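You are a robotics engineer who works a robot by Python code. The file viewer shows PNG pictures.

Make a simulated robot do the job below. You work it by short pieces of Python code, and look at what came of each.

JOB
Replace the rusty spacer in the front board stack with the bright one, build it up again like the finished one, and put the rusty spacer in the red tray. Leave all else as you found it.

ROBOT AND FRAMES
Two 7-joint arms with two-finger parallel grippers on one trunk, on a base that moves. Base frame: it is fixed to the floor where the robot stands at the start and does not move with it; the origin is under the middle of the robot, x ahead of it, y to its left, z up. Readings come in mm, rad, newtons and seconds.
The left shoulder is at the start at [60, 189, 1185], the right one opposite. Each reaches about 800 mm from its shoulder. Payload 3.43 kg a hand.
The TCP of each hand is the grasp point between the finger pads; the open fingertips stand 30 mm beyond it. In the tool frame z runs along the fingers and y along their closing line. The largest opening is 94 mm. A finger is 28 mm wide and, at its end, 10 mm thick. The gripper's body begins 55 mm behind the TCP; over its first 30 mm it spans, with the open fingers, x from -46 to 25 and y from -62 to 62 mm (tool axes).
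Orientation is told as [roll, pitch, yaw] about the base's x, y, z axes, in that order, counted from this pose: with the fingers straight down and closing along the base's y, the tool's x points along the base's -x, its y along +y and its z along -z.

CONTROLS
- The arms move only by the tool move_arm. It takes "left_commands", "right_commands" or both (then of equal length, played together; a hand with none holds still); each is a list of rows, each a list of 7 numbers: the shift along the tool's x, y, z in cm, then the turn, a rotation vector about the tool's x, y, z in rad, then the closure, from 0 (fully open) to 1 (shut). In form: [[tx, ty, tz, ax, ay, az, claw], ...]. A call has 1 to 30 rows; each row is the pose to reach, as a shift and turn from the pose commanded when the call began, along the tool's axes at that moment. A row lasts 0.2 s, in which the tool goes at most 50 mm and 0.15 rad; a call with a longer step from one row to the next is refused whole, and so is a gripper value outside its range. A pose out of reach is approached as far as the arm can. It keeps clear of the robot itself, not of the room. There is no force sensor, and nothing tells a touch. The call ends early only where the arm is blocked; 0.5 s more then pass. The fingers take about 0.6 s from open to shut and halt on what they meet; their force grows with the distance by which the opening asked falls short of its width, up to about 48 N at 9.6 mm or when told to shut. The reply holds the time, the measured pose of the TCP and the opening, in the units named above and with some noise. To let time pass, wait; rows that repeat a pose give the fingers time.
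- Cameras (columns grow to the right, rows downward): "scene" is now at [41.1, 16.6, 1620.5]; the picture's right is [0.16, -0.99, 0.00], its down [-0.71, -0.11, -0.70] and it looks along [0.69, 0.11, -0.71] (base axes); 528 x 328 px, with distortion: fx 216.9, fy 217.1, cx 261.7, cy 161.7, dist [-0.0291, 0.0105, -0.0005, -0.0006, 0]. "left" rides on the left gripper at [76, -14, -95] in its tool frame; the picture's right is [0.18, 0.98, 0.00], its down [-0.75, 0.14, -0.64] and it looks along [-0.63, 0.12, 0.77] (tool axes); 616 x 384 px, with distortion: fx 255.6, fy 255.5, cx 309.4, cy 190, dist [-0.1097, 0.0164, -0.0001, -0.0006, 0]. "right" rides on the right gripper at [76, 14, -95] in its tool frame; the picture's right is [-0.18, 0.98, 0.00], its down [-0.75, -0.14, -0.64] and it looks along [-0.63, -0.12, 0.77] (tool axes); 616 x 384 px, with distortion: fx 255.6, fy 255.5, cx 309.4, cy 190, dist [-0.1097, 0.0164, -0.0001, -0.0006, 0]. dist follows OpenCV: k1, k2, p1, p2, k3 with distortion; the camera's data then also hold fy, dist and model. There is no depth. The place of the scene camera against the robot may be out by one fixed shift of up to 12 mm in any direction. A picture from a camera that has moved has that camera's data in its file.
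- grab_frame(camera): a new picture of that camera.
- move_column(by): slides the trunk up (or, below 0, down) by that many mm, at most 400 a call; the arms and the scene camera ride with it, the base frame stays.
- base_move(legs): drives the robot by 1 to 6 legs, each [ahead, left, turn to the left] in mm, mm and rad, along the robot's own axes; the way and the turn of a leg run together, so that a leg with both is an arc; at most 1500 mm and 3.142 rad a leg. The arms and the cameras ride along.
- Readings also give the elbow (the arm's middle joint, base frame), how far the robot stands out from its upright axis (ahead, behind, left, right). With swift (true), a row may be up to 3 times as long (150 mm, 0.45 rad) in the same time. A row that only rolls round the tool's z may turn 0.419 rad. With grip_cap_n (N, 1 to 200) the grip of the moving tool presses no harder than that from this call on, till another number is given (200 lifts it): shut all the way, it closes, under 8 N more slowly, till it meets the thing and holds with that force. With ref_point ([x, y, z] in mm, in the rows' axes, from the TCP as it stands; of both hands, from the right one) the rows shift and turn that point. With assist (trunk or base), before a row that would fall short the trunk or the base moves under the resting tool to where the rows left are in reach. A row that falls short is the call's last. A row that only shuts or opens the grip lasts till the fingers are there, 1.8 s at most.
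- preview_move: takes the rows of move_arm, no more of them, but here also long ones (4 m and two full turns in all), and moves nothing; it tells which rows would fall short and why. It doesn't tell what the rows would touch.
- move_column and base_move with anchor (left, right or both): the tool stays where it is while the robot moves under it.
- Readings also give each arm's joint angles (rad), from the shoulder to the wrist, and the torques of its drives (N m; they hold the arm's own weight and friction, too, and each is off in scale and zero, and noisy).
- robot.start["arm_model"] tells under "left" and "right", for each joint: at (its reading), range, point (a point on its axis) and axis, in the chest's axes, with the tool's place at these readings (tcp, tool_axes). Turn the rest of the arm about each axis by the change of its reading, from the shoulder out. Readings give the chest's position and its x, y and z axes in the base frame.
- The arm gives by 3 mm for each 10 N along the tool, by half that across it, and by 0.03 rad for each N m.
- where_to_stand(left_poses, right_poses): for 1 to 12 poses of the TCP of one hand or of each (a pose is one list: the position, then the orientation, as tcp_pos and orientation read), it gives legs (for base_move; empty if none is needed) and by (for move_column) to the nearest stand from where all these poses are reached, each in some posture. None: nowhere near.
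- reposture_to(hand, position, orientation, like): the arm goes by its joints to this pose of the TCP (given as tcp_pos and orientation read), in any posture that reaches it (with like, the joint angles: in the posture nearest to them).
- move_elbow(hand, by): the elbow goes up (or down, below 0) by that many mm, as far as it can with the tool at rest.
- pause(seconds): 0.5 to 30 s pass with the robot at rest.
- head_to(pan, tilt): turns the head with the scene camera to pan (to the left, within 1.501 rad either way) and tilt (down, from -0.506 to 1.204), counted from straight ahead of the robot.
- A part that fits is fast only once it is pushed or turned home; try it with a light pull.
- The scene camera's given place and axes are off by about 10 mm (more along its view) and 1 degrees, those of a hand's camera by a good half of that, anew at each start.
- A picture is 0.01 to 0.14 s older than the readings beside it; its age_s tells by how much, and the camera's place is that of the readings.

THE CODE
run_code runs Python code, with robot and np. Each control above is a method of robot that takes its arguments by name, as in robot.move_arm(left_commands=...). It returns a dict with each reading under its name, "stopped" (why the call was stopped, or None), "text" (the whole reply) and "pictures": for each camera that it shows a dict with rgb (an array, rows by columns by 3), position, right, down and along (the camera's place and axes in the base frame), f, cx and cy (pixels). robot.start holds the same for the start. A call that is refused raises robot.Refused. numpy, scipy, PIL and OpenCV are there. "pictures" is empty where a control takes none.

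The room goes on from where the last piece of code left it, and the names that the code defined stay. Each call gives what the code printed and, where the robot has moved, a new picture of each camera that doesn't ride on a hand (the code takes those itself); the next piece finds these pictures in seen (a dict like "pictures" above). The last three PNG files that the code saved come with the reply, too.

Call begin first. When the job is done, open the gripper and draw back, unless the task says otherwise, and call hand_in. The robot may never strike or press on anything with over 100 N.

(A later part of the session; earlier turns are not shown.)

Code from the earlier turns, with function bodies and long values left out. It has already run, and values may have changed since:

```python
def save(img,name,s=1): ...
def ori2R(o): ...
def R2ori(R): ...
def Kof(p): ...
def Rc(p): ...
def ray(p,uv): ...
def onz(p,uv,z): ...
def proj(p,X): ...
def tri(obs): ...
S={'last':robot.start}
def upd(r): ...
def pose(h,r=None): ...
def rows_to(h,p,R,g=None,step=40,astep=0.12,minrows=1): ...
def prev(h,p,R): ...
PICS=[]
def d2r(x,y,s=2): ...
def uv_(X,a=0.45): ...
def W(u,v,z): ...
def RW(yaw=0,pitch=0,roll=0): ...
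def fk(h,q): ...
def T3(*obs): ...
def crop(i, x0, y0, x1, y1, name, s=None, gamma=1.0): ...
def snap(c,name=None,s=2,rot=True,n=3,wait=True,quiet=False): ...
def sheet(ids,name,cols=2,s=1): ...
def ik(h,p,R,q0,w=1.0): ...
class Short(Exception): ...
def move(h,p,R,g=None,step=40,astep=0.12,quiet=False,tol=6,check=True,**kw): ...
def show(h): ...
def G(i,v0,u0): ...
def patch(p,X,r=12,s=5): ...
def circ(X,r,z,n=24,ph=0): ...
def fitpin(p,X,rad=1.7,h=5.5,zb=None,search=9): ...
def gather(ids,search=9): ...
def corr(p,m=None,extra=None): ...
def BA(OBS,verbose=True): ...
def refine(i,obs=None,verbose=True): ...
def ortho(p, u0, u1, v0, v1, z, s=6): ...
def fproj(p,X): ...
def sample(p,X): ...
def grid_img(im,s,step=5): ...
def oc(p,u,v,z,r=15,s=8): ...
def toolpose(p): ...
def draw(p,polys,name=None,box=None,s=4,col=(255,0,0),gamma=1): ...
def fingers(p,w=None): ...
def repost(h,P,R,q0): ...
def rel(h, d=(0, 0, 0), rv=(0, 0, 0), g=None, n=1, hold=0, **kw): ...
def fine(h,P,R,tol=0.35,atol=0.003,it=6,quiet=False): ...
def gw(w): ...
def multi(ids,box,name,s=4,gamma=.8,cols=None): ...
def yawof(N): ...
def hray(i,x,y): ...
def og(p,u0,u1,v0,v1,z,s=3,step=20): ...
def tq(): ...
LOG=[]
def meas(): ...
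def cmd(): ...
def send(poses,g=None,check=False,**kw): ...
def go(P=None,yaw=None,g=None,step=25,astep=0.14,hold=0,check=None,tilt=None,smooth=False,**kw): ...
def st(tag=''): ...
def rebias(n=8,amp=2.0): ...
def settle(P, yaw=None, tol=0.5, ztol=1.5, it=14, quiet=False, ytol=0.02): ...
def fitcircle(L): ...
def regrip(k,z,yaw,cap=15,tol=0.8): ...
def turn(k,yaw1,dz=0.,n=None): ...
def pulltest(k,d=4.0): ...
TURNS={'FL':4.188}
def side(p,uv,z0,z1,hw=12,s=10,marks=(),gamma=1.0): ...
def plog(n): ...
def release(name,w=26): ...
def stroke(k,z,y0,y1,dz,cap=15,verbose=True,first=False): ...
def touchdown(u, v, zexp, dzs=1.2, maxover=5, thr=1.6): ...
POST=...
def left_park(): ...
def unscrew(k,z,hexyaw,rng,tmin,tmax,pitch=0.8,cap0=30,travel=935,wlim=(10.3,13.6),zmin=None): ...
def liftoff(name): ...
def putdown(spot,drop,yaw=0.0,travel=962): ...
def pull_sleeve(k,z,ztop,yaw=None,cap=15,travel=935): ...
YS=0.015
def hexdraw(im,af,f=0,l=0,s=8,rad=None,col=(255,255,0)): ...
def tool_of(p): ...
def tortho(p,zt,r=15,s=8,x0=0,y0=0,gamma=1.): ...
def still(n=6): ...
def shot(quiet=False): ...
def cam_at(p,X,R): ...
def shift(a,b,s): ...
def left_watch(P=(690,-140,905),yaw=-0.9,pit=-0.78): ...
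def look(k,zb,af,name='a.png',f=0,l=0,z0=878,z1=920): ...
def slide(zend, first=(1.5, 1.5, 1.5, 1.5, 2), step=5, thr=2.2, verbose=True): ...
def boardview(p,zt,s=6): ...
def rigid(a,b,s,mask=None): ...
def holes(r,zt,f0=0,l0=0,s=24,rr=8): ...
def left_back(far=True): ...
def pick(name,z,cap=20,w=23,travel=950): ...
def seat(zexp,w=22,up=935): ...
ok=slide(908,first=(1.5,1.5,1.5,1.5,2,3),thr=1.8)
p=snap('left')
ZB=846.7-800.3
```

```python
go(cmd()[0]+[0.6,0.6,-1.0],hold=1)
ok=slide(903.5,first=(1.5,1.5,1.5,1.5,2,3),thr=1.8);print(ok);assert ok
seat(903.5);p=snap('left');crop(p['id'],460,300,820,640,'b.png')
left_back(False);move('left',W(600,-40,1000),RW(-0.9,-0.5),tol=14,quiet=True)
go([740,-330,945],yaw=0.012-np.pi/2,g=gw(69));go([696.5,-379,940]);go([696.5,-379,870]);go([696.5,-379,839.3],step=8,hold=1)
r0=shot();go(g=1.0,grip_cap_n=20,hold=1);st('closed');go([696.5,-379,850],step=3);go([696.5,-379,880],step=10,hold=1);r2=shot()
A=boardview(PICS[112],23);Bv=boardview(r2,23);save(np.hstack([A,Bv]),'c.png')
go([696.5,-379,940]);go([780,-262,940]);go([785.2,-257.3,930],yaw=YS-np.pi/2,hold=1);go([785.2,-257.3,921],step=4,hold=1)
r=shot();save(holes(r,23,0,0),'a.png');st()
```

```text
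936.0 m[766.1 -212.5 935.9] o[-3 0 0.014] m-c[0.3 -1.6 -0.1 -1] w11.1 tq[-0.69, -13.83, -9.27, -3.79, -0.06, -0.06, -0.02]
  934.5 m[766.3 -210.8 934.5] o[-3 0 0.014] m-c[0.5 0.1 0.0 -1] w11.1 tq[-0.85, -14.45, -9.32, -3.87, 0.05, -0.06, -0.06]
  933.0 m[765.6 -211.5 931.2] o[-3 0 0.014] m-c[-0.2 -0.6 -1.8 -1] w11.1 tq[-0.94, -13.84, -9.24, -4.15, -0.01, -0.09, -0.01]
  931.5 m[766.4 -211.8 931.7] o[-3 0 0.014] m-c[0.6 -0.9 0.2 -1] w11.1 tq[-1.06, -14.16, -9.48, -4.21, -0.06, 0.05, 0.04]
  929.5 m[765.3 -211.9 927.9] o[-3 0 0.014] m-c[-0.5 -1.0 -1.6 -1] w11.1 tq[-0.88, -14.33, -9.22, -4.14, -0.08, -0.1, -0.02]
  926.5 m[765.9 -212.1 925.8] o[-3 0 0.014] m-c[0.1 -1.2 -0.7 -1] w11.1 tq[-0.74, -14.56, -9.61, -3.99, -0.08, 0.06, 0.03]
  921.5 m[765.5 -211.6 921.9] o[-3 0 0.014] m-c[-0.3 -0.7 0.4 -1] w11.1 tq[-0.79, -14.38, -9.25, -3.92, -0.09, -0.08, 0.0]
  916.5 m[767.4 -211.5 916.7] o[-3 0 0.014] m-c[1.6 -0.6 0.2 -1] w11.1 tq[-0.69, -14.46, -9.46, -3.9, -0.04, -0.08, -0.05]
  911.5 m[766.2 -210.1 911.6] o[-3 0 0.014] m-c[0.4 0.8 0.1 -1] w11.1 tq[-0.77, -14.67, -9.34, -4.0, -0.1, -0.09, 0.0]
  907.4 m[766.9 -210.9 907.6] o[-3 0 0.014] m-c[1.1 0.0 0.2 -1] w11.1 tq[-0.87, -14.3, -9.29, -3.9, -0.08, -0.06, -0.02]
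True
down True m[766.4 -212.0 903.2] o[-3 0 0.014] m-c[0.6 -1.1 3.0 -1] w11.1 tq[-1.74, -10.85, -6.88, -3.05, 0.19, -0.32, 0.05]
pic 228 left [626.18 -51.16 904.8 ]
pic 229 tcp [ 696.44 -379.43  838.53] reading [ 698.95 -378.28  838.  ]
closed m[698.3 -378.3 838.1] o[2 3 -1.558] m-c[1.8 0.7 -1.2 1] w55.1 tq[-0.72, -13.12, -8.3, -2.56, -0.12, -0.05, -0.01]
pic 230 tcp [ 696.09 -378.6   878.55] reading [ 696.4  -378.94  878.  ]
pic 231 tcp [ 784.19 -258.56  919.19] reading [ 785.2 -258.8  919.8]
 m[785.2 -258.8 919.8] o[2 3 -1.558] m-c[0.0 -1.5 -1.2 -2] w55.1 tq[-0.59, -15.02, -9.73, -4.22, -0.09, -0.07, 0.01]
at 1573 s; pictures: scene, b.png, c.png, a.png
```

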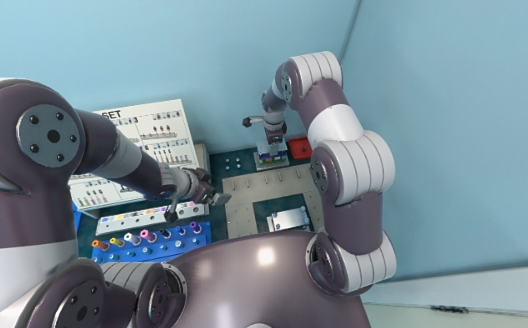

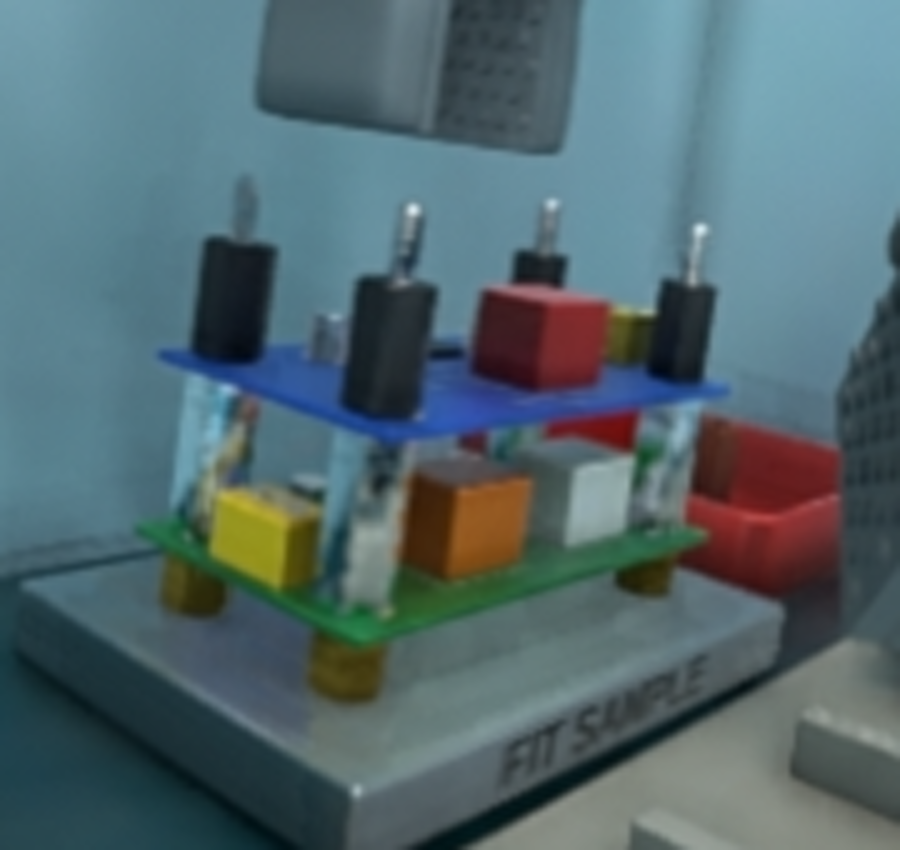

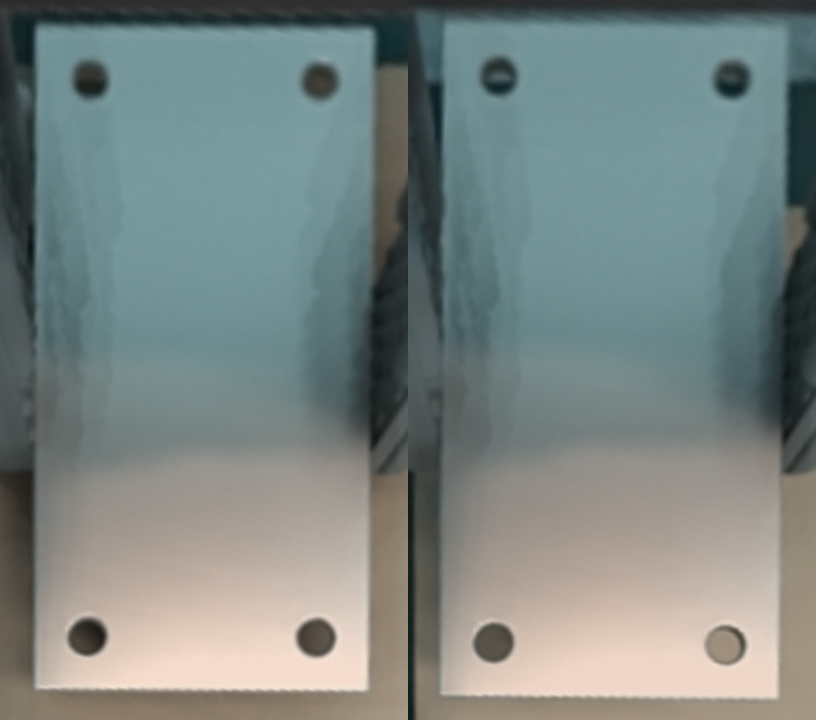

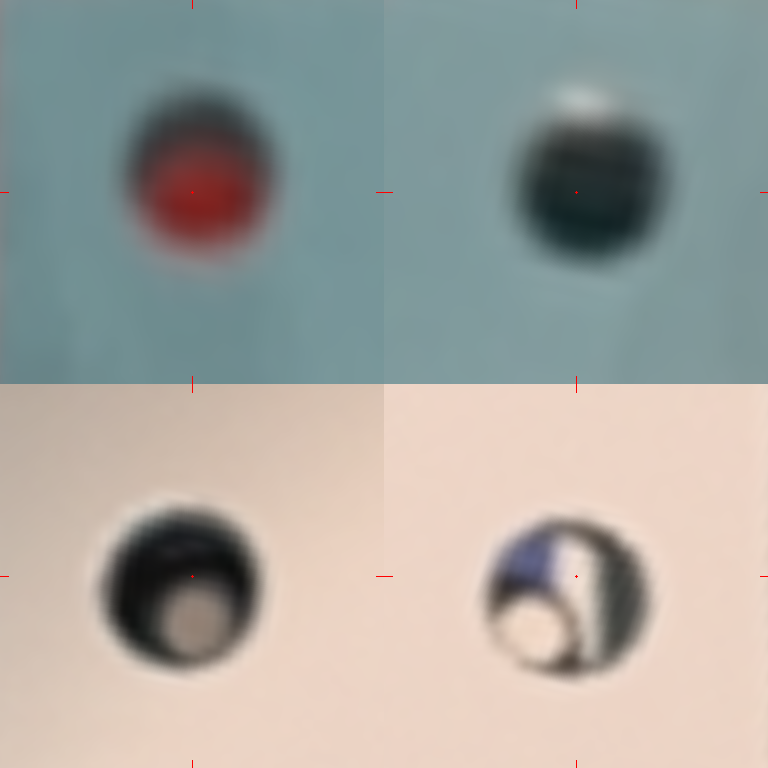

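```python
go(cmd()[0]+[-0.2,-0.3,-2.5],hold=1)
r=shot();save(holes(r,23,0,0)[384:],'a.png');st()
```

```text
pic 232 tcp [ 784.02 -258.05  918.24] reading [ 786.13 -258.03  918.8 ]
 m[786.1 -258.0 918.8] o[2 3 -1.558] m-c[1.1 -0.4 0.3 -2] w55.1 tq[-0.87, -14.69, -9.8, -4.37, -0.08, -0.04, 0.01]
at 1574 s; pictures: scene, a.png
```

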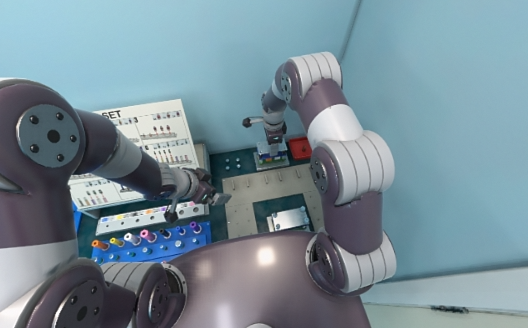

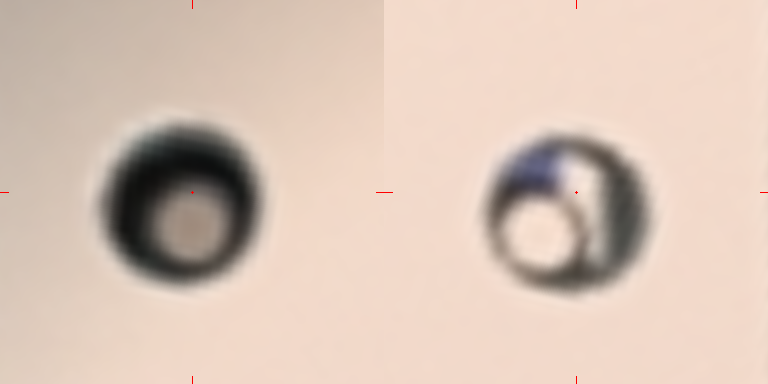

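```python
ok=slide(904.3,first=(1.5,1.5,1.5,1.5,2,2),thr=1.8);print(ok)
r=shot();save(holes(r,22,0,0,s=16,rr=12),'a.png');plog(1)
```

```text
917.0 m[786.3 -259.5 916.7] o[2 1 -1.558] m-c[1.3 -1.9 -0.3 -2] w55.1 tq[-0.86, -15.28, -9.46, -4.06, -0.04, -0.1, 0.0]
  915.5 m[786.0 -259.2 914.3] o[2 3 -1.558] m-c[1.0 -1.6 -1.2 -2] w55.1 tq[-0.71, -15.0, -9.9, -4.11, -0.12, -0.12, 0.01]
  914.0 m[786.0 -258.4 913.4] o[2 1 -1.558] m-c[1.0 -0.8 -0.6 -2] w55.1 tq[-0.78, -14.99, -9.85, -4.39, -0.01, -0.11, -0.01]
  912.5 m[785.1 -258.1 912.2] o[4 1 -1.558] m-c[0.1 -0.5 -0.3 -2] w55.1 tq[-0.88, -15.47, -9.71, -3.76, -0.06, -0.07, -0.05]
  910.5 m[784.8 -258.0 910.9] o[2 3 -1.558] m-c[-0.2 -0.4 0.4 -2] w55.1 tq[-0.83, -14.85, -9.65, -4.13, -0.08, -0.15, 0.01]
  908.5 m[784.5 -258.8 907.6] o[2 3 -1.558] m-c[-0.5 -1.2 -0.9 -2] w55.1 tq[-0.84, -14.84, -9.57, -4.13, -0.07, -0.12, 0.01]
  908.2 m[784.5 -258.8 907.7] o[2 3 -1.558] m-c[-0.5 -1.2 -0.5 -2] w55.1 tq[-0.65, -14.78, -9.85, -3.99, -0.03, -0.06, -0.01]
True
pic 233 tcp [ 784.77 -257.4   907.7 ] reading [ 784.53 -258.81  907.7 ]
c[785.0 -257.6 908.2] m[784.5 -258.8 907.7] o[2 3 -1.558] w55.1 tq[-0.65, -14.78, -9.85, -3.99, -0.03, -0.06, -0.01]
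at 1578 s; pictures: scene, a.png
```

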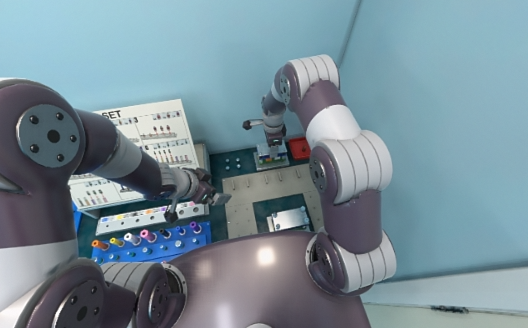

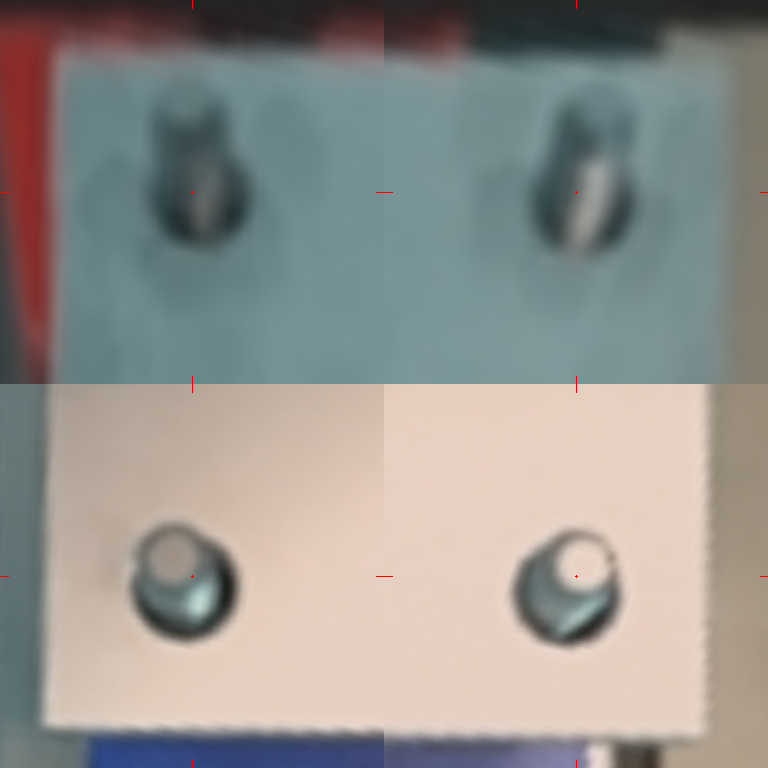

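```python
seat(904.3,w=70,up=945)
left_back(True)
def pickn(name,z=836.5):
    r0,r1=pick(name,z,cap=20,w=22,travel=945);zb=z-798.3
    save(np.hstack([hexdraw(tortho(r0,zb-18,s=14),13,s=14),hexdraw(tortho(r1,zb-18,s=14),13,s=14)]),'b.png');return zb
ZB=pickn('nBR')
go([785,-300,957],yaw=YS);left_watch((712,-165,895),-0.95,-0.8)
go([805.2,-303.4,948]);go([805.2,-303.4,935],step=4,hold=1)
look('BR',ZB,13);
```

```text
down True m[785.0 -258.0 903.3] o[0 1 -1.558] m-c[0.0 -0.4 1.1 -2] w55.1 tq[-0.61, -12.88, -8.65, -4.04, -0.05, -0.42, -0.05]
left [ 575.39  111.53 1029.4 ] [-0.001, -0.356, -0.901] w 94.0 q [0.449, 0.047, 0.291, 2.466, -2.189, -0.431, 0.883] t 1585.9 
closed nBR m[772.3 -122.1 835.6] o[-2 -1 -0.002] m-c[2.3 -1.1 -0.9 -2] w12.6 tq[-1.0, -14.39, -8.09, -3.19, -0.02, 0.22, 0.0]
left [ 712.87 -166.22  894.6 ] [-0.001, -0.796, -0.948] w 94.0 q [-0.41, 0.367, 1.1, 1.45, -0.709, -0.614, 0.202] t 1605.2 
pic 236 tcp [ 806.06 -304.    933.64] reading [ 805.24 -305.13  934.5 ]
cmd [ 805.2 -303.4  935. ] left cam [630.01 -76.11 907.6 ]
at 1609 s; pictures: scene, b.png, a.png
```

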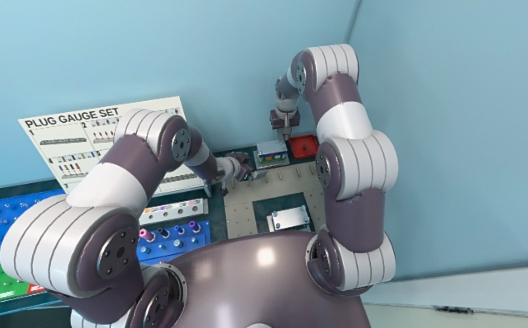

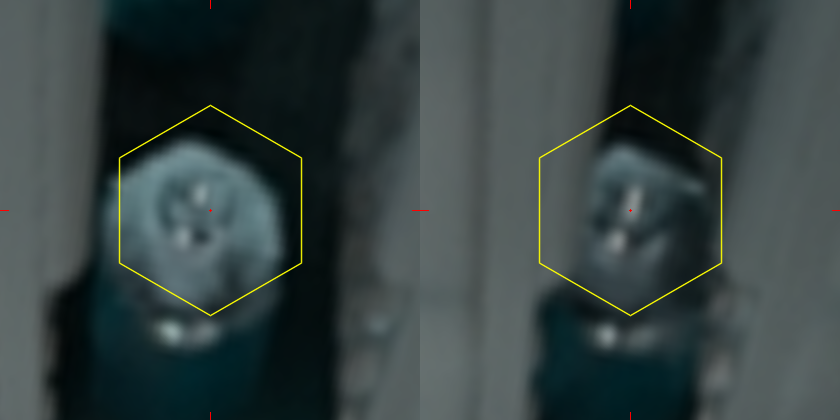

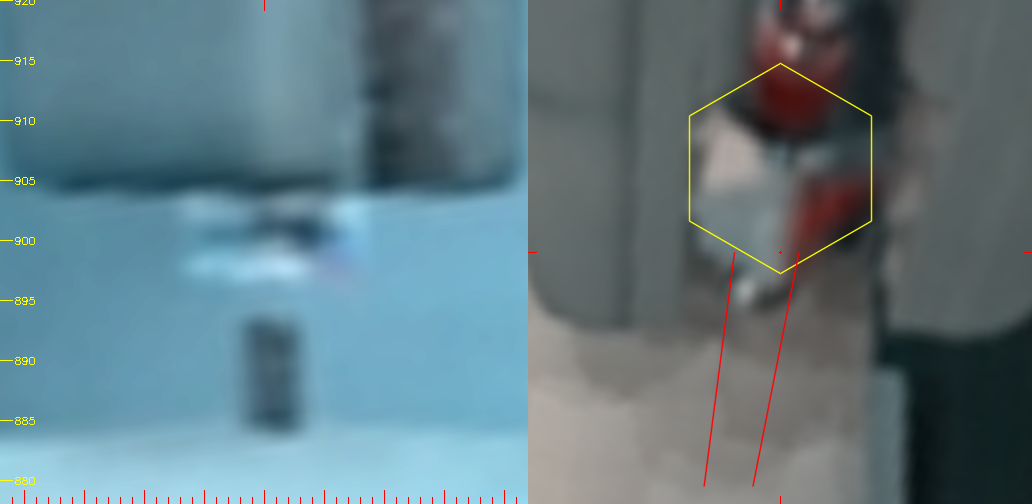

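```python
def press(zmin,dz=1.3,thr=1.8,verbose=True):
    u,v,z=cmd()[0];base=[S['last']['right_joint torques'][1]]
    while z>zmin:
        z-=dz;go([u,v,z],hold=1);t=S['last']['right_joint torques'][1];e=meas()[0][2]-z
        if verbose: st('  %.1f'%z)
        if t-np.median(base)>thr+1 or (t-np.median(base)>thr and e>2.0): break
        if t-np.median(base)<0.7: base.append(t)
    return meas()[0][2]
z=press(919);print(z)
p=snap('left');save(side(corr(p),POST['BR'],872,915,hw=22,s=12),'a.png')
```

```text
933.7 m[804.9 -303.1 932.8] o[-0 -3 0.014] m-c[-0.3 0.3 -0.9 -1] w12.6 tq[-0.6, -15.33, -9.64, -4.34, -0.04, -0.12, -0.02]
  932.4 m[806.4 -304.4 930.9] o[-0 -3 0.014] m-c[1.2 -1.0 -1.5 -1] w12.6 tq[-0.71, -15.11, -9.67, -4.36, -0.08, -0.08, -0.04]
  931.1 m[805.8 -305.6 930.4] o[0 -2 0.014] m-c[0.6 -2.2 -0.7 -1] w12.6 tq[-0.64, -15.11, -9.86, -4.54, -0.05, -0.06, -0.08]
  929.8 m[805.9 -303.9 929.9] o[-0 -3 0.014] m-c[0.7 -0.5 0.1 -1] w12.6 tq[-1.0, -14.62, -9.7, -4.59, -0.09, -0.15, -0.06]
  928.5 m[804.1 -304.7 927.3] o[0 -2 0.014] m-c[-1.1 -1.3 -1.2 -1] w12.6 tq[-0.46, -14.8, -9.94, -4.65, -0.13, -0.03, -0.06]
  927.2 m[806.2 -303.4 926.4] o[-0 -3 0.014] m-c[1.0 0.0 -0.8 -1] w12.6 tq[-0.26, -15.01, -9.44, -4.29, -0.14, -0.1, -0.04]
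  925.9 m[805.1 -303.6 926.2] o[2 -3 0.014] m-c[-0.1 -0.2 0.3 -1] w12.6 tq[-0.78, -14.85, -9.64, -4.35, -0.32, -0.01, 0.0]
  924.6 m[804.7 -302.8 925.1] o[-0 -3 0.014] m-c[-0.5 0.6 0.5 -1] w12.6 tq[-0.48, -14.66, -9.89, -4.55, -0.28, 0.08, 0.05]
  923.3 m[804.8 -302.7 925.1] o[-0 -3 0.014] m-c[-0.4 0.7 1.8 -1] w12.6 tq[-1.41, -12.68, -8.66, -4.01, -0.03, -0.07, 0.01]
  922.0 m[804.8 -302.7 925.1] o[-0 -3 0.014] m-c[-0.4 0.7 3.1 -1] w12.6 tq[-0.59, -12.09, -7.66, -3.51, 0.02, -0.44, -0.05]
925.1
pic 238 left [629.61 -75.8  907.6 ]
at 1615 s; pictures: scene, a.png
```

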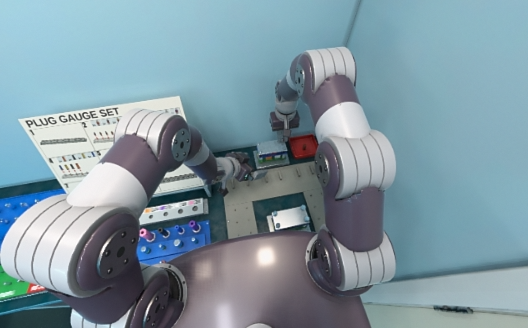

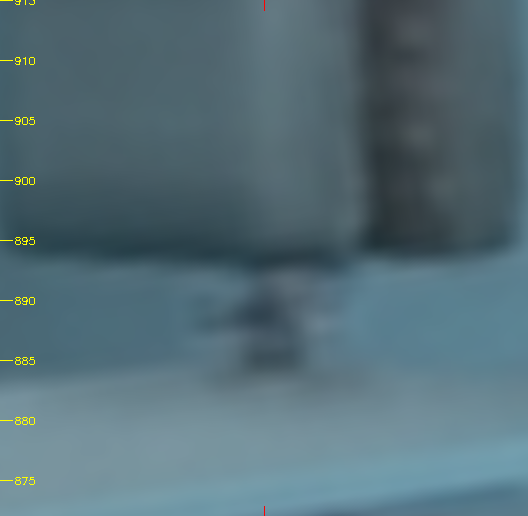

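```python
print(POST, YS)
st('now')
```

```text
{'BL': array([ 804. , -211.2]), 'BR': array([ 805.2, -303.7]), 'FL': array([ 765.5, -211.7]), 'FR': array([ 766.79, -303.54])} 0.015
now m[804.8 -302.7 925.1] o[-0 -3 0.014] m-c[-0.4 0.7 3.1 -1] w12.6 tq[-0.9, -12.27, -7.47, -3.5, -0.06, -0.36, -0.01]
at 1615 s; pictures: none, as the robot has not moved
```

```python
left_back(False)
st('a')
def sturn(k,yaw1,dz=-1.5,n=None,astep=0.15,tlim=None):
    # clockwise stroke, keeping a light downward bias; stops when the wrist torque rises
    y0=cmd()[1][2];n=n or int(np.ceil(abs(yaw1-y0)/0.8));out=[]
    for j in range(1,n+1):
        p=meas()[0]
        go([*(0.5*(p[:2]+POST[k])),p[2]+dz],yaw=y0+(yaw1-y0)*j/n,astep=astep,hold=0)
        r=S['last'];p,o=meas();out.append((round(o[2],2),round(p[2],1),r['right_gripper_width'],r['right_joint torques'][6],r['right_joint torques'][1]))
        if tlim and abs(r['right_joint torques'][6])>tlim: break
    print(k,' '.join(str(tuple(float(x) for x in o)) for o in out))
    return out
sturn('BR',YS-np.pi/2,dz=-2.0,n=3)
st('b')
r=snap('right','a.png',2)
```

```text
a m[804.8 -302.7 925.1] o[-0 -3 0.014] m-c[-0.4 0.7 3.1 -1] w12.6 tq[-1.16, -12.79, -7.45, -3.66, -0.11, -0.54, 0.03]
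BR (-0.51, 925.0, 12.6, 0.01, -14.25) (-1.04, 923.9, 12.6, -0.02, -13.85) (-1.56, 923.8, 12.6, 0.01, -12.27)
b m[804.3 -303.8 923.8] o[1 -4 -1.559] m-c[-0.6 -0.1 1.9 -3] w12.6 tq[-1.5, -12.27, -8.44, -4.45, 0.41, -1.05, 0.01]
pic 239 right [ 818.35 -226.95 1018.  ]
at 1619 s; pictures: scene, a.png
```

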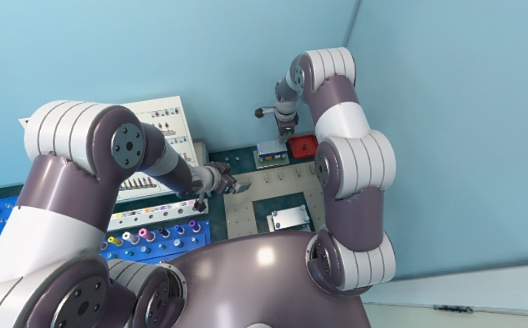

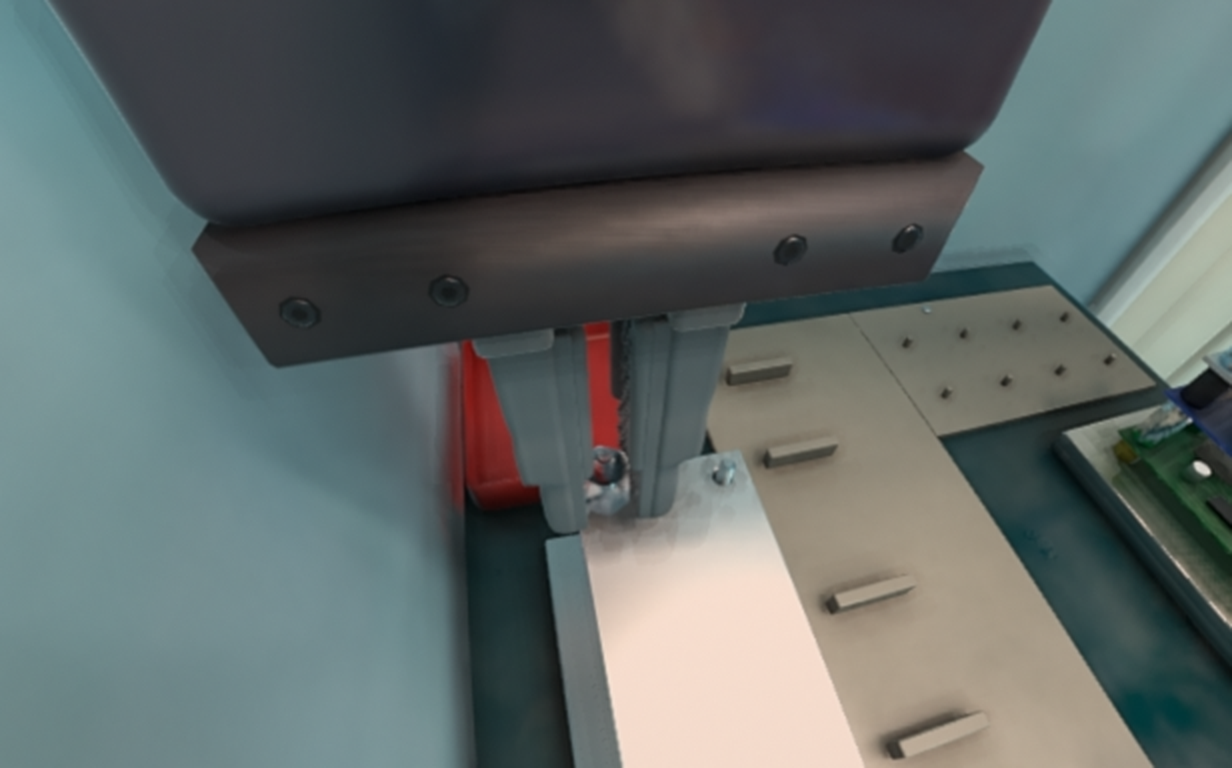

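```python
TT={'BR':0.25}
def sstroke(k,z,y0,y1,cap=20,dz=-1.5,n=None,tlim=0.12,astep=0.15):
    regrip(k,z,y0,cap=cap)
    w0=S['last']['right_gripper_width'];z0=meas()[0][2];n0=len(LOG)
    out=sturn(k,y1,dz=dz,n=n,tlim=tlim,astep=astep)
    M=np.array([l[3] for l in LOG[n0:]]);POST[k]=0.6*POST[k]+0.4*M[:,:2].mean(0)
    TT[k]=TT.get(k,0)+(y0-out[-1][0])/(2*np.pi)
    print(f'   w0 {w0} z0 {z0:.1f} turns {TT[k]:.2f} post {POST[k]}')
    return w0,out
for i in range(3):
    w0,out=sstroke('BR',924.0-0.8*TT['BR'],YS+np.pi/2,YS-np.pi/2,n=4)
    if not 12<w0<13.4 or abs(out[-1][3])>0.12: break
print('pull free?',pulltest('BR'));st()
```

```text
BR (0.8, 921.9, 12.8, 0.03, -14.02) (0.02, 921.8, 12.8, 0.03, -13.65) (-0.77, 921.6, 12.8, 0.05, -13.46) (-1.56, 923.4, 12.8, 0.02, -12.6)
   w0 12.8 z0 922.1 turns 0.75 post [ 805.29 -303.85]
BR (0.8, 923.0, 12.7, 0.03, -13.67) (0.02, 922.8, 12.7, 0.05, -13.64) (-0.77, 924.3, 12.7, -0.07, -13.35) (-1.56, 924.1, 12.7, 0.02, -13.58)
   w0 12.7 z0 923.3 turns 1.25 post [ 804.81 -303.89]
BR (0.8, 922.2, 12.5, 0.0, -13.55) (0.02, 922.0, 12.5, -0.06, -14.23) (-0.77, 922.2, 12.5, 0.03, -13.34) (-1.55, 922.1, 12.5, 0.02, -14.6)
   w0 12.5 z0 922.8 turns 1.75 post [ 804.41 -303.62]
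pull free? False
 m[805.0 -301.7 922.6] o[2 3 -1.555] m-c[1.3 0.7 0.5 1] w12.5 tq[-3.46, -15.78, -11.43, -5.8, 0.68, -0.5, -0.01]
at 1659 s; pictures: scene
```

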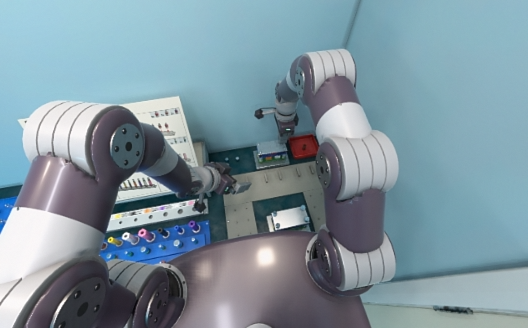

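```python
def sturn(k,yaw1,dz=-1.5,n=None,astep=0.15,tlim=None,w0=None):
    y0=cmd()[1][2];n=n or int(np.ceil(abs(yaw1-y0)/0.8));out=[]
    for j in range(1,n+1):
        p=meas()[0]
        go([*(0.5*(p[:2]+POST[k])),p[2]+dz],yaw=y0+(yaw1-y0)*j/n,astep=astep,hold=0)
        r=S['last'];p,o=meas();out.append((round(o[2],2),round(p[2],1),r['right_gripper_width'],r['right_joint torques'][6],r['right_joint torques'][1]))
        if tlim and abs(r['right_joint torques'][6])>tlim: break
        if w0 and r['right_gripper_width']>w0+0.7: break
    print(k,' '.join(str(tuple(float(x) for x in o)) for o in out))
    return out
def sstroke(k,z,y0,y1,cap=20,dz=-1.5,n=None,tlim=0.15,astep=0.15):
    regrip(k,z,y0,cap=cap)
    w0=S['last']['right_gripper_width'];z0=meas()[0][2];n0=len(LOG)
    out=sturn(k,y1,dz=dz,n=n,tlim=tlim,astep=astep,w0=w0)
    M=np.array([l[3] for l in LOG[n0:]]);POST[k]=0.7*POST[k]+0.3*M[:,:2].mean(0)
    TT[k]=TT.get(k,0)+(y0-out[-1][0])/(2*np.pi)
    print(f'   w0 {w0} z0 {z0:.1f} turns {TT[k]:.2f} post {POST[k]}')
    done=abs(out[-1][3])>tlim or out[-1][2]>w0+0.7
    return w0,out,done
for i in range(7):
    w0,out,done=sstroke('BR',924.0-0.8*TT['BR'],YS+np.pi/2,YS-np.pi/2,n=4 if TT['BR']<3.2 else 10,dz=-1.0 if TT['BR']<3.2 else -0.5,cap=25)
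    if not 12<w0<13.4 or done: break
st()
```

```text
BR (0.8, 923.0, 12.5, 0.05, -14.04) (0.01, 923.1, 12.5, 0.04, -14.53) (-0.78, 923.0, 12.5, 0.03, -13.61) (-1.56, 922.8, 12.5, 0.0, -14.73)
   w0 12.5 z0 923.1 turns 2.25 post [ 804.42 -303.84]
BR (0.8, 923.6, 12.6, 0.02, -15.56) (0.01, 923.5, 12.6, 0.04, -15.07) (-0.77, 923.4, 12.6, 0.0, -15.95) (-1.56, 923.3, 12.6, 0.04, -15.09)
   w0 12.6 z0 923.8 turns 2.75 post [ 804.34 -303.92]
BR (0.8, 921.7, 12.7, 0.03, -13.93) (0.01, 921.9, 12.7, 0.0, -15.15) (-0.77, 920.5, 12.7, 0.03, -14.38) (-1.56, 921.3, 12.7, 0.04, -15.32)
   w0 12.7 z0 922.1 turns 3.25 post [ 804.65 -304.13]
BR (1.27, 921.1, 12.3, 0.01, -12.93) (0.96, 921.1, 12.3, 0.07, -14.3) (0.65, 921.0, 12.3, 0.02, -14.87) (0.33, 921.0, 12.3, 0.01, -15.09) (0.01, 921.0, 12.3, 0.02, -13.94) (-0.3, 920.9, 12.3, 0.07, -14.65) (-0.61, 920.8, 12.3, 0.06, -14.82) (-0.93, 920.7, 12.4, -0.01, -14.62) (-1.24, 920.7, 12.4, 0.04, -14.51) (-1.56, 920.6, 12.4, 0.07, -14.53)
   w0 12.4 z0 921.2 turns 3.75 post [ 804.36 -303.98]
BR (1.27, 920.8, 12.3, 0.1, -15.69) (0.96, 920.7, 12.3, 0.04, -15.53) (0.64, 920.7, 12.3, 0.09, -15.76) (0.33, 920.7, 12.3, 0.11, -14.75) (0.02, 920.6, 12.3, 0.14, -15.84) (-0.29, 920.6, 12.3, 0.11, -15.45) (-0.61, 920.6, 12.4, 0.18, -14.64)
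   w0 12.3 z0 920.8 turns 4.10 post [ 804.49 -303.95]
 m[804.9 -303.7 920.6] o[3 4 -0.612] m-c[0.3 0.2 0.5 1] w12.4 tq[-0.1, -14.64, -10.12, -5.29, 0.09, -0.73, 0.18]
at 1731 s; pictures: scene
```

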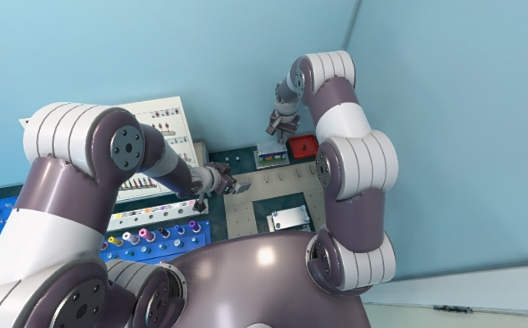

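```python
def snug(k,ymin,tl=0.3,dw=0.6,step=0.1,w0=None):
    y=cmd()[1][2];w0=w0 or S['last']['right_gripper_width'];y0=y;T=[]
    while y-step>=ymin-1e-6:
        y-=step;p=meas()[0];go([*(0.5*(p[:2]+POST[k])),p[2]-0.2],yaw=y,hold=1)
        r=S['last'];p,o=meas();t=r['right_joint torques'][6];T.append(t)
        print(f"  y {y:.2f} m {o[2]:.3f} z {p[2]:.1f} w {r['right_gripper_width']} t7 {t}")
        if t>tl or r['right_gripper_width']>w0+dw: TT[k]+=(y0-y)/(2*np.pi);return True
    TT[k]+=(y0-y)/(2*np.pi);return False
print(snug('BR',YS-np.pi/2),TT)
```

```text
y -0.71 m -0.709 z 920.6 w 12.4 t7 0.17
  y -0.81 m -0.814 z 920.6 w 12.4 t7 0.08
  y -0.91 m -0.908 z 920.6 w 12.4 t7 0.17
  y -1.01 m -1.007 z 920.5 w 12.4 t7 0.14
  y -1.11 m -1.107 z 920.6 w 12.4 t7 0.18
  y -1.21 m -1.210 z 920.6 w 12.4 t7 0.17
  y -1.31 m -1.310 z 920.6 w 12.4 t7 0.25
  y -1.41 m -1.410 z 920.6 w 12.4 t7 0.23
  y -1.51 m -1.507 z 920.6 w 12.4 t7 0.25
False {'BR': np.float64(4.245802986372367)}
at 1736 s; pictures: scene
```

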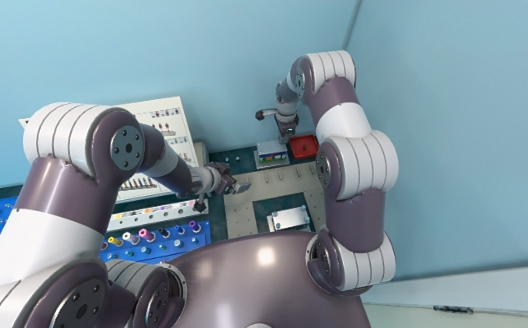

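```python
print(TURNS, len(LOG))
prev=None;cnt=0
for i,l in enumerate(LOG[:900]):
    if 10<l[5]<15.5 and 912<l[3][2]<930:
        if prev is None or i-prev>1: print('\n',i,'at',np.round(l[3],1),'w',l[5],end=': ')
        print(f"({l[4][2]:.2f},{l[6][6]})",end='');prev=i;cnt+=1
    if cnt>260: break
```

```text
{'FL': 27.222000000000005, 'FR': np.float64(3.9999999999999996), 'BL': np.float64(4.416666666666666), 'BR': np.float64(4.416666666666666)} 1283

 42 at [ 765.9 -212.7  917.7] w 12.6: (-2.08,0.02)(-1.03,-0.08)(0.02,0.02)(1.06,-0.05)(2.11,0.01)(2.11,0.01)(2.10,0.04)(2.10,-0.03)
 55 at [ 767.2 -212.9  918.6] w 12.8: (-2.08,0.05)(-2.08,-0.06)(-1.03,-0.01)(0.02,-0.05)(1.07,-0.02)(2.11,-0.03)(2.11,-0.01)(2.11,-0.03)
 73 at [ 767.4 -213.   919.9] w 12.4: (-2.08,0.03)(-2.08,-0.05)(-1.03,-0.01)(0.01,-0.06)(1.06,-0.02)(2.11,0.0)(2.10,0.04)(2.10,-0.01)
 85 at [ 765.3 -214.4  920.8] w 12.8: (-2.09,-0.06)(-2.09,-0.05)(-1.03,-0.04)(0.02,-0.02)(1.06,-0.05)(2.11,-0.03)(2.11,0.06)(2.11,-0.06)
 105 at [ 764.2 -211.9  920.4] w 12.8: (-2.08,0.01)(-2.08,0.01)(-1.03,-0.03)(0.02,0.0)(0.02,0.05)(0.01,-0.08)(0.01,-0.08)(1.06,-0.02)(2.11,-0.04)(2.11,0.04)(2.11,0.05)
 122 at [ 764.5 -212.   919.9] w 12.7: (-2.08,-0.01)(-2.08,-0.09)(-1.03,-0.04)(0.01,-0.03)(0.01,0.02)(0.01,-0.08)(0.01,0.04)(1.06,-0.04)(2.11,-0.06)(2.10,-0.01)(2.10,0.04)
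 143 at [ 765.  -211.3  922.7] w 12.7: (-2.08,0.05)(-2.08,-0.07)(-1.03,-0.04)(0.01,-0.02)(0.01,0.01)
 183 at [ 767.3 -305.6  918. ] w 12.2: (-2.07,-0.03)(-2.07,0.01)(-1.02,0.02)(0.02,0.0)(1.07,-0.04)(2.12,-0.04)
 194 at [ 766.7 -305.3  918.4] w 12.9: (-2.07,0.02)(-2.07,-0.02)(-1.02,0.0)(0.02,-0.01)(1.08,-0.05)(2.12,-0.03)
 209 at [ 767.8 -304.5  917.7] w 12.4: (-2.07,0.01)(-2.07,-0.04)(-1.02,-0.05)(0.02,0.03)(1.07,0.04)(2.12,0.05)
 223 at [ 766.8 -304.9  919.2] w 12.4: (-2.07,-0.03)(-2.07,-0.02)(-1.02,0.04)(0.03,0.0)(1.07,-0.01)(2.12,-0.04)
 234 at [ 767.1 -304.4  920.3] w 12.8: (-2.07,-0.05)(-2.07,-0.03)(-1.02,-0.06)(0.03,0.07)(1.07,-0.06)(2.12,-0.03)
 246 at [ 767.2 -304.5  919.8] w 12.8: (-2.07,0.0)(-2.07,0.04)(-1.02,-0.05)(0.03,-0.01)(1.08,-0.03)(2.12,-0.02)(2.12,-0.03)(2.12,0.02)
 264 at [ 766.2 -305.2  920.6] w 12.7: (-2.07,0.01)(-2.07,-0.02)(-1.02,-0.04)(0.02,0.03)(1.07,0.01)(2.12,-0.01)(2.12,0.0)
 297 at [ 800.3 -210.2  917.5] w 12.3: (-1.02,-0.07)(-1.02,-0.06)(-0.15,-0.09)(0.72,-0.02)(1.60,-0.04)
 308 at [ 801.9 -211.   918.1] w 12.6: (-1.54,-0.02)(-1.54,0.0)(-0.49,-0.07)(0.55,-0.04)(1.60,-0.05)
 317 at [ 802.  -211.4  918.3] w 12.5: (-1.55,-0.01)(-1.55,0.03)(-0.50,0.0)(0.55,0.0)(1.59,0.01)
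 332 at [ 802.8 -212.1  919.1] w 12.7: (-1.55,-0.02)(-1.55,-0.03)(-0.50,-0.08)(0.55,-0.05)(1.60,-0.09)
 343 at [ 801.4 -212.9  920. ] w 12.7: (-1.54,0.0)(-1.54,0.06)(-0.50,0.02)(0.55,0.03)(1.60,0.0)
 354 at [ 801.4 -212.9  920. ] w 12.4: (-1.54,0.02)(-1.54,-0.07)(-0.50,-0.04)(0.55,0.03)(1.60,0.02)
 366 at [ 801.6 -212.4  920.8] w 12.9: (-1.55,0.02)(-1.55,-0.03)(-0.50,-0.04)(0.56,-0.01)(1.60,-0.03)
 375 at [ 800.6 -210.6  921. ] w 12.8: (-1.55,-0.05)(-1.55,-0.03)(-0.50,-0.04)(0.55,-0.02)(1.60,-0.06)(1.60,0.03)(1.59,-0.03)
 386 at [ 800.7 -211.5  921.5] w 12.6: (-1.55,-0.01)(-1.55,-0.02)(-0.50,-0.06)(0.55,-0.02)(1.60,-0.01)(1.60,0.04)
 413 at [ 805.3 -303.6  918.4] w 12.4: (-1.02,0.05)(-1.02,-0.02)(-0.15,-0.13)(0.72,-0.13)(1.60,-0.03)
 422 at [ 804.3 -304.2  918.2] w 12.7: (-1.55,-0.03)(-1.55,-0.06)(-0.50,0.09)(0.55,-0.08)(1.60,-0.03)
 433 at [ 805.3 -302.9  919.1] w 12.7: (-1.54,-0.01)(-1.54,0.0)(-0.50,-0.02)(0.55,-0.02)(1.60,-0.03)
 446 at [ 805.2 -303.3  918.8] w 12.6: (-1.55,0.0)(-1.55,0.05)(-0.50,-0.02)(0.55,-0.07)(1.60,-0.03)
 458 at [ 806.7 -303.6  919.9] w 12.5: (-1.54,0.04)(-1.54,0.06)(-0.49,-0.01)(0.55,0.03)(1.60,-0.04)
 470 at [ 806.3 -302.9  920.3] w 12.4: (-1.55,0.03)(-1.54,-0.01)(-0.50,-0.02)(0.54,0.0)(1.60,-0.02)
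 480 at [ 805.8 -302.8  920.3] w 12.9: (-1.54,-0.06)(-1.54,0.09)(-0.50,0.0)(0.55,-0.08)(1.60,-0.01)
 490 at [ 805.4 -302.4  921.3] w 12.5: (-1.54,-0.04)(-1.54,0.04)(-0.50,-0.02)(0.55,-0.05)(1.59,-0.05)(1.60,0.01)(1.60,0.04)
 507 at [ 805.6 -302.8  920.1] w 12.7: (-1.55,-0.07)(-1.55,-0.05)(-0.50,0.02)(0.55,-0.02)(1.60,-0.04)(1.60,-0.02)
 599 at [ 767.  -304.1  913.1] w 11.2: (2.11,-0.03)
 608 at [ 766.4 -303.6  913.2] w 11.5: (0.02,-0.03)(1.06,-0.05)(2.11,-0.03)
 625 at [ 767.2 -302.7  914.2] w 11.2: (1.06,-0.04)(2.10,-0.03)
 642 at [ 767.5 -303.2  913.5] w 11.3: (2.11,-0.04)
 658 at [ 766.8 -303.1  914. ] w 11.1: (2.10,-0.03)(2.10,0.03)(2.10,-0.07)(2.10,0.02)
 697 at [ 805.1 -302.5  912.3] w 11.4: (0.01,-0.01)(0.01,0.01)(0.01,-0.06)
 739 at [ 765.5 -211.4  914.2] w 11.3: (0.01,-0.03)(0.01,0.04)(0.01,0.04)
 770 at [ 804.1 -211.8  914.3] w 11.5: (0.01,-0.04)(0.01,0.02)(0.01,0.0)
 847 at [ 765.1 -211.8  914.6] w 11.7: (0.02,-0.06)(0.02,0.03)(0.02,0.02)
at 1736 s; pictures: none, as the robot has not moved
```

```python
y=cmd()[1][2]+2*np.pi/3
regrip('BR',920.8,y,cap=25);st('regrip')
print(snug('BR',y-1.3,tl=0.32),TT)
```

```text
regrip m[803.9 -303.8 919.4] o[5 -2 0.582] m-c[-0.6 0.1 -1.4 1] w12.5 tq[0.51, -15.09, -9.61, -4.1, -0.49, -0.03, 0.04]
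  y 0.48 m 0.489 z 919.4 w 12.5 t7 0.22
  y 0.38 m 0.389 z 919.4 w 12.5 t7 0.26
  y 0.28 m 0.293 z 919.4 w 12.5 t7 0.26
  y 0.18 m 0.190 z 919.4 w 12.5 t7 0.31
  y 0.08 m 0.083 z 919.3 w 12.6 t7 0.27
  y -0.02 m -0.010 z 919.3 w 12.6 t7 0.27
  y -0.12 m -0.108 z 919.2 w 13.1 t7 0.25
  y -0.22 m -0.217 z 919.1 w 13.9 t7 0.18
True {'BR': np.float64(4.373126940845883)}
at 1746 s; pictures: scene
```

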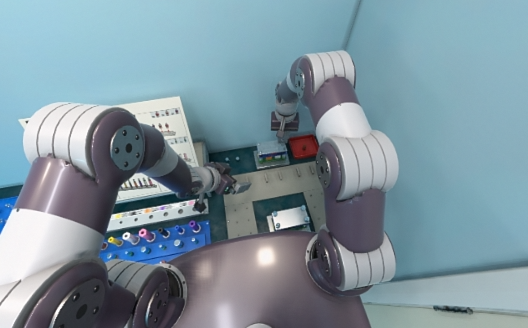

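```python
go(g=gw(23),hold=1);go([*POST['BR'],921],yaw=YS,hold=1);go([*POST['BR'],955],step=12,hold=1);st()
left_watch((712,-165,895),-0.95,-0.8)
p=snap('left','b.png',2)
sd=side(corr(p),POST['BR'],870,915,hw=22,s=12)
sd=np.clip((sd.astype(float)-sd.mean())*1.6+140,0,255).astype(np.uint8);save(sd,'a.png')
```

```text
 m[803.6 -304.9 955.7] o[-1 1 0.019] m-c[-0.9 -0.9 0.7 4] w22.6 tq[-0.36, -14.22, -10.09, -4.91, -0.06, 0.08, -0.05]
left [ 709.73 -169.04  895.  ] [-0.007, -0.789, -0.942] w 94.0 q [-0.421, 0.354, 1.114, 1.443, -0.705, -0.604, 0.213] t 1750.2 
pic 240 left [628.29 -77.39 907.1 ]
at 1751 s; pictures: scene, b.png, a.png
```

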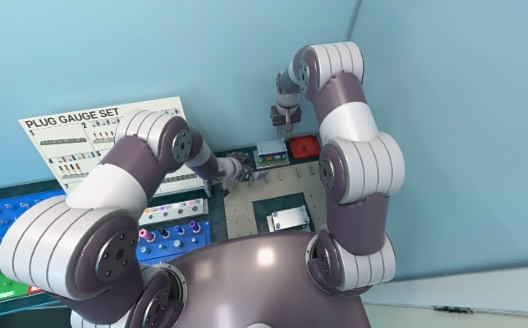

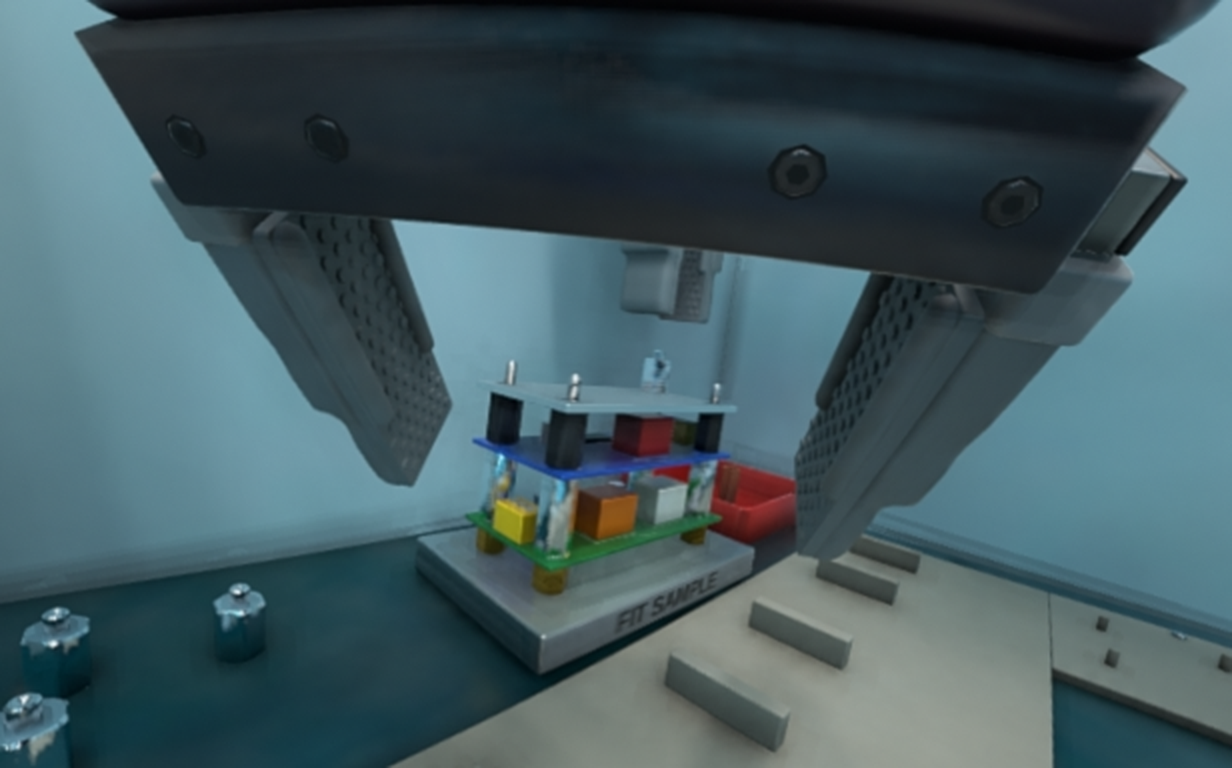

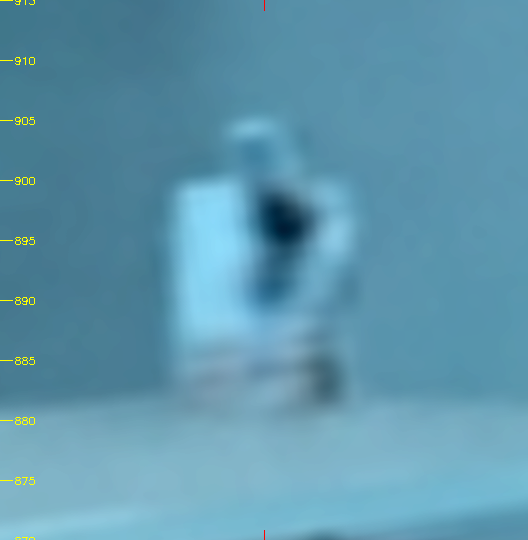

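```python
left_back(True)
ZB=pickn('nBL');print(ZB)
left_watch((705,-140,895),-0.95,-0.8)
go([*POST['BL'],957],yaw=YS,hold=1);go([*POST['BL'],935],step=6,hold=2);st('hover')
r,p=look('BL',ZB,13)
```

```text
left [ 578.11  112.1  1031.4 ] [-0.003, -0.348, -0.902] w 94.0 q [0.436, -0.026, 0.387, 2.395, -2.281, -0.456, 0.995] t 1754.1 
closed nBL m[803.1 -122.2 836.7] o[5 -4 0.002] m-c[0.1 -1.2 0.2 2] w12.4 tq[-0.62, -16.38, -10.39, -4.4, -0.14, -0.08, 0.04]
38.200000000000045
left [ 702.42 -140.96  894.1 ] [-0.001, -0.805, -0.943] w 94.0 q [-0.34, 0.342, 1.084, 1.553, -0.731, -0.681, 0.15] t 1774.3 
hover m[804.5 -212.0 935.5] o[4 -4 0.012] m-c[0.5 -0.8 0.5 -3] w12.4 tq[-0.8, -15.82, -9.78, -4.27, -0.17, -0.13, 0.04]
pic 243 tcp [ 804.1  -211.07  936.09] reading [ 804.37 -211.75  935.3 ]
cmd [ 804.  -211.2  935. ] left cam [620.49 -50.3  905.3 ]
at 1780 s; pictures: scene, b.png, a.png
```

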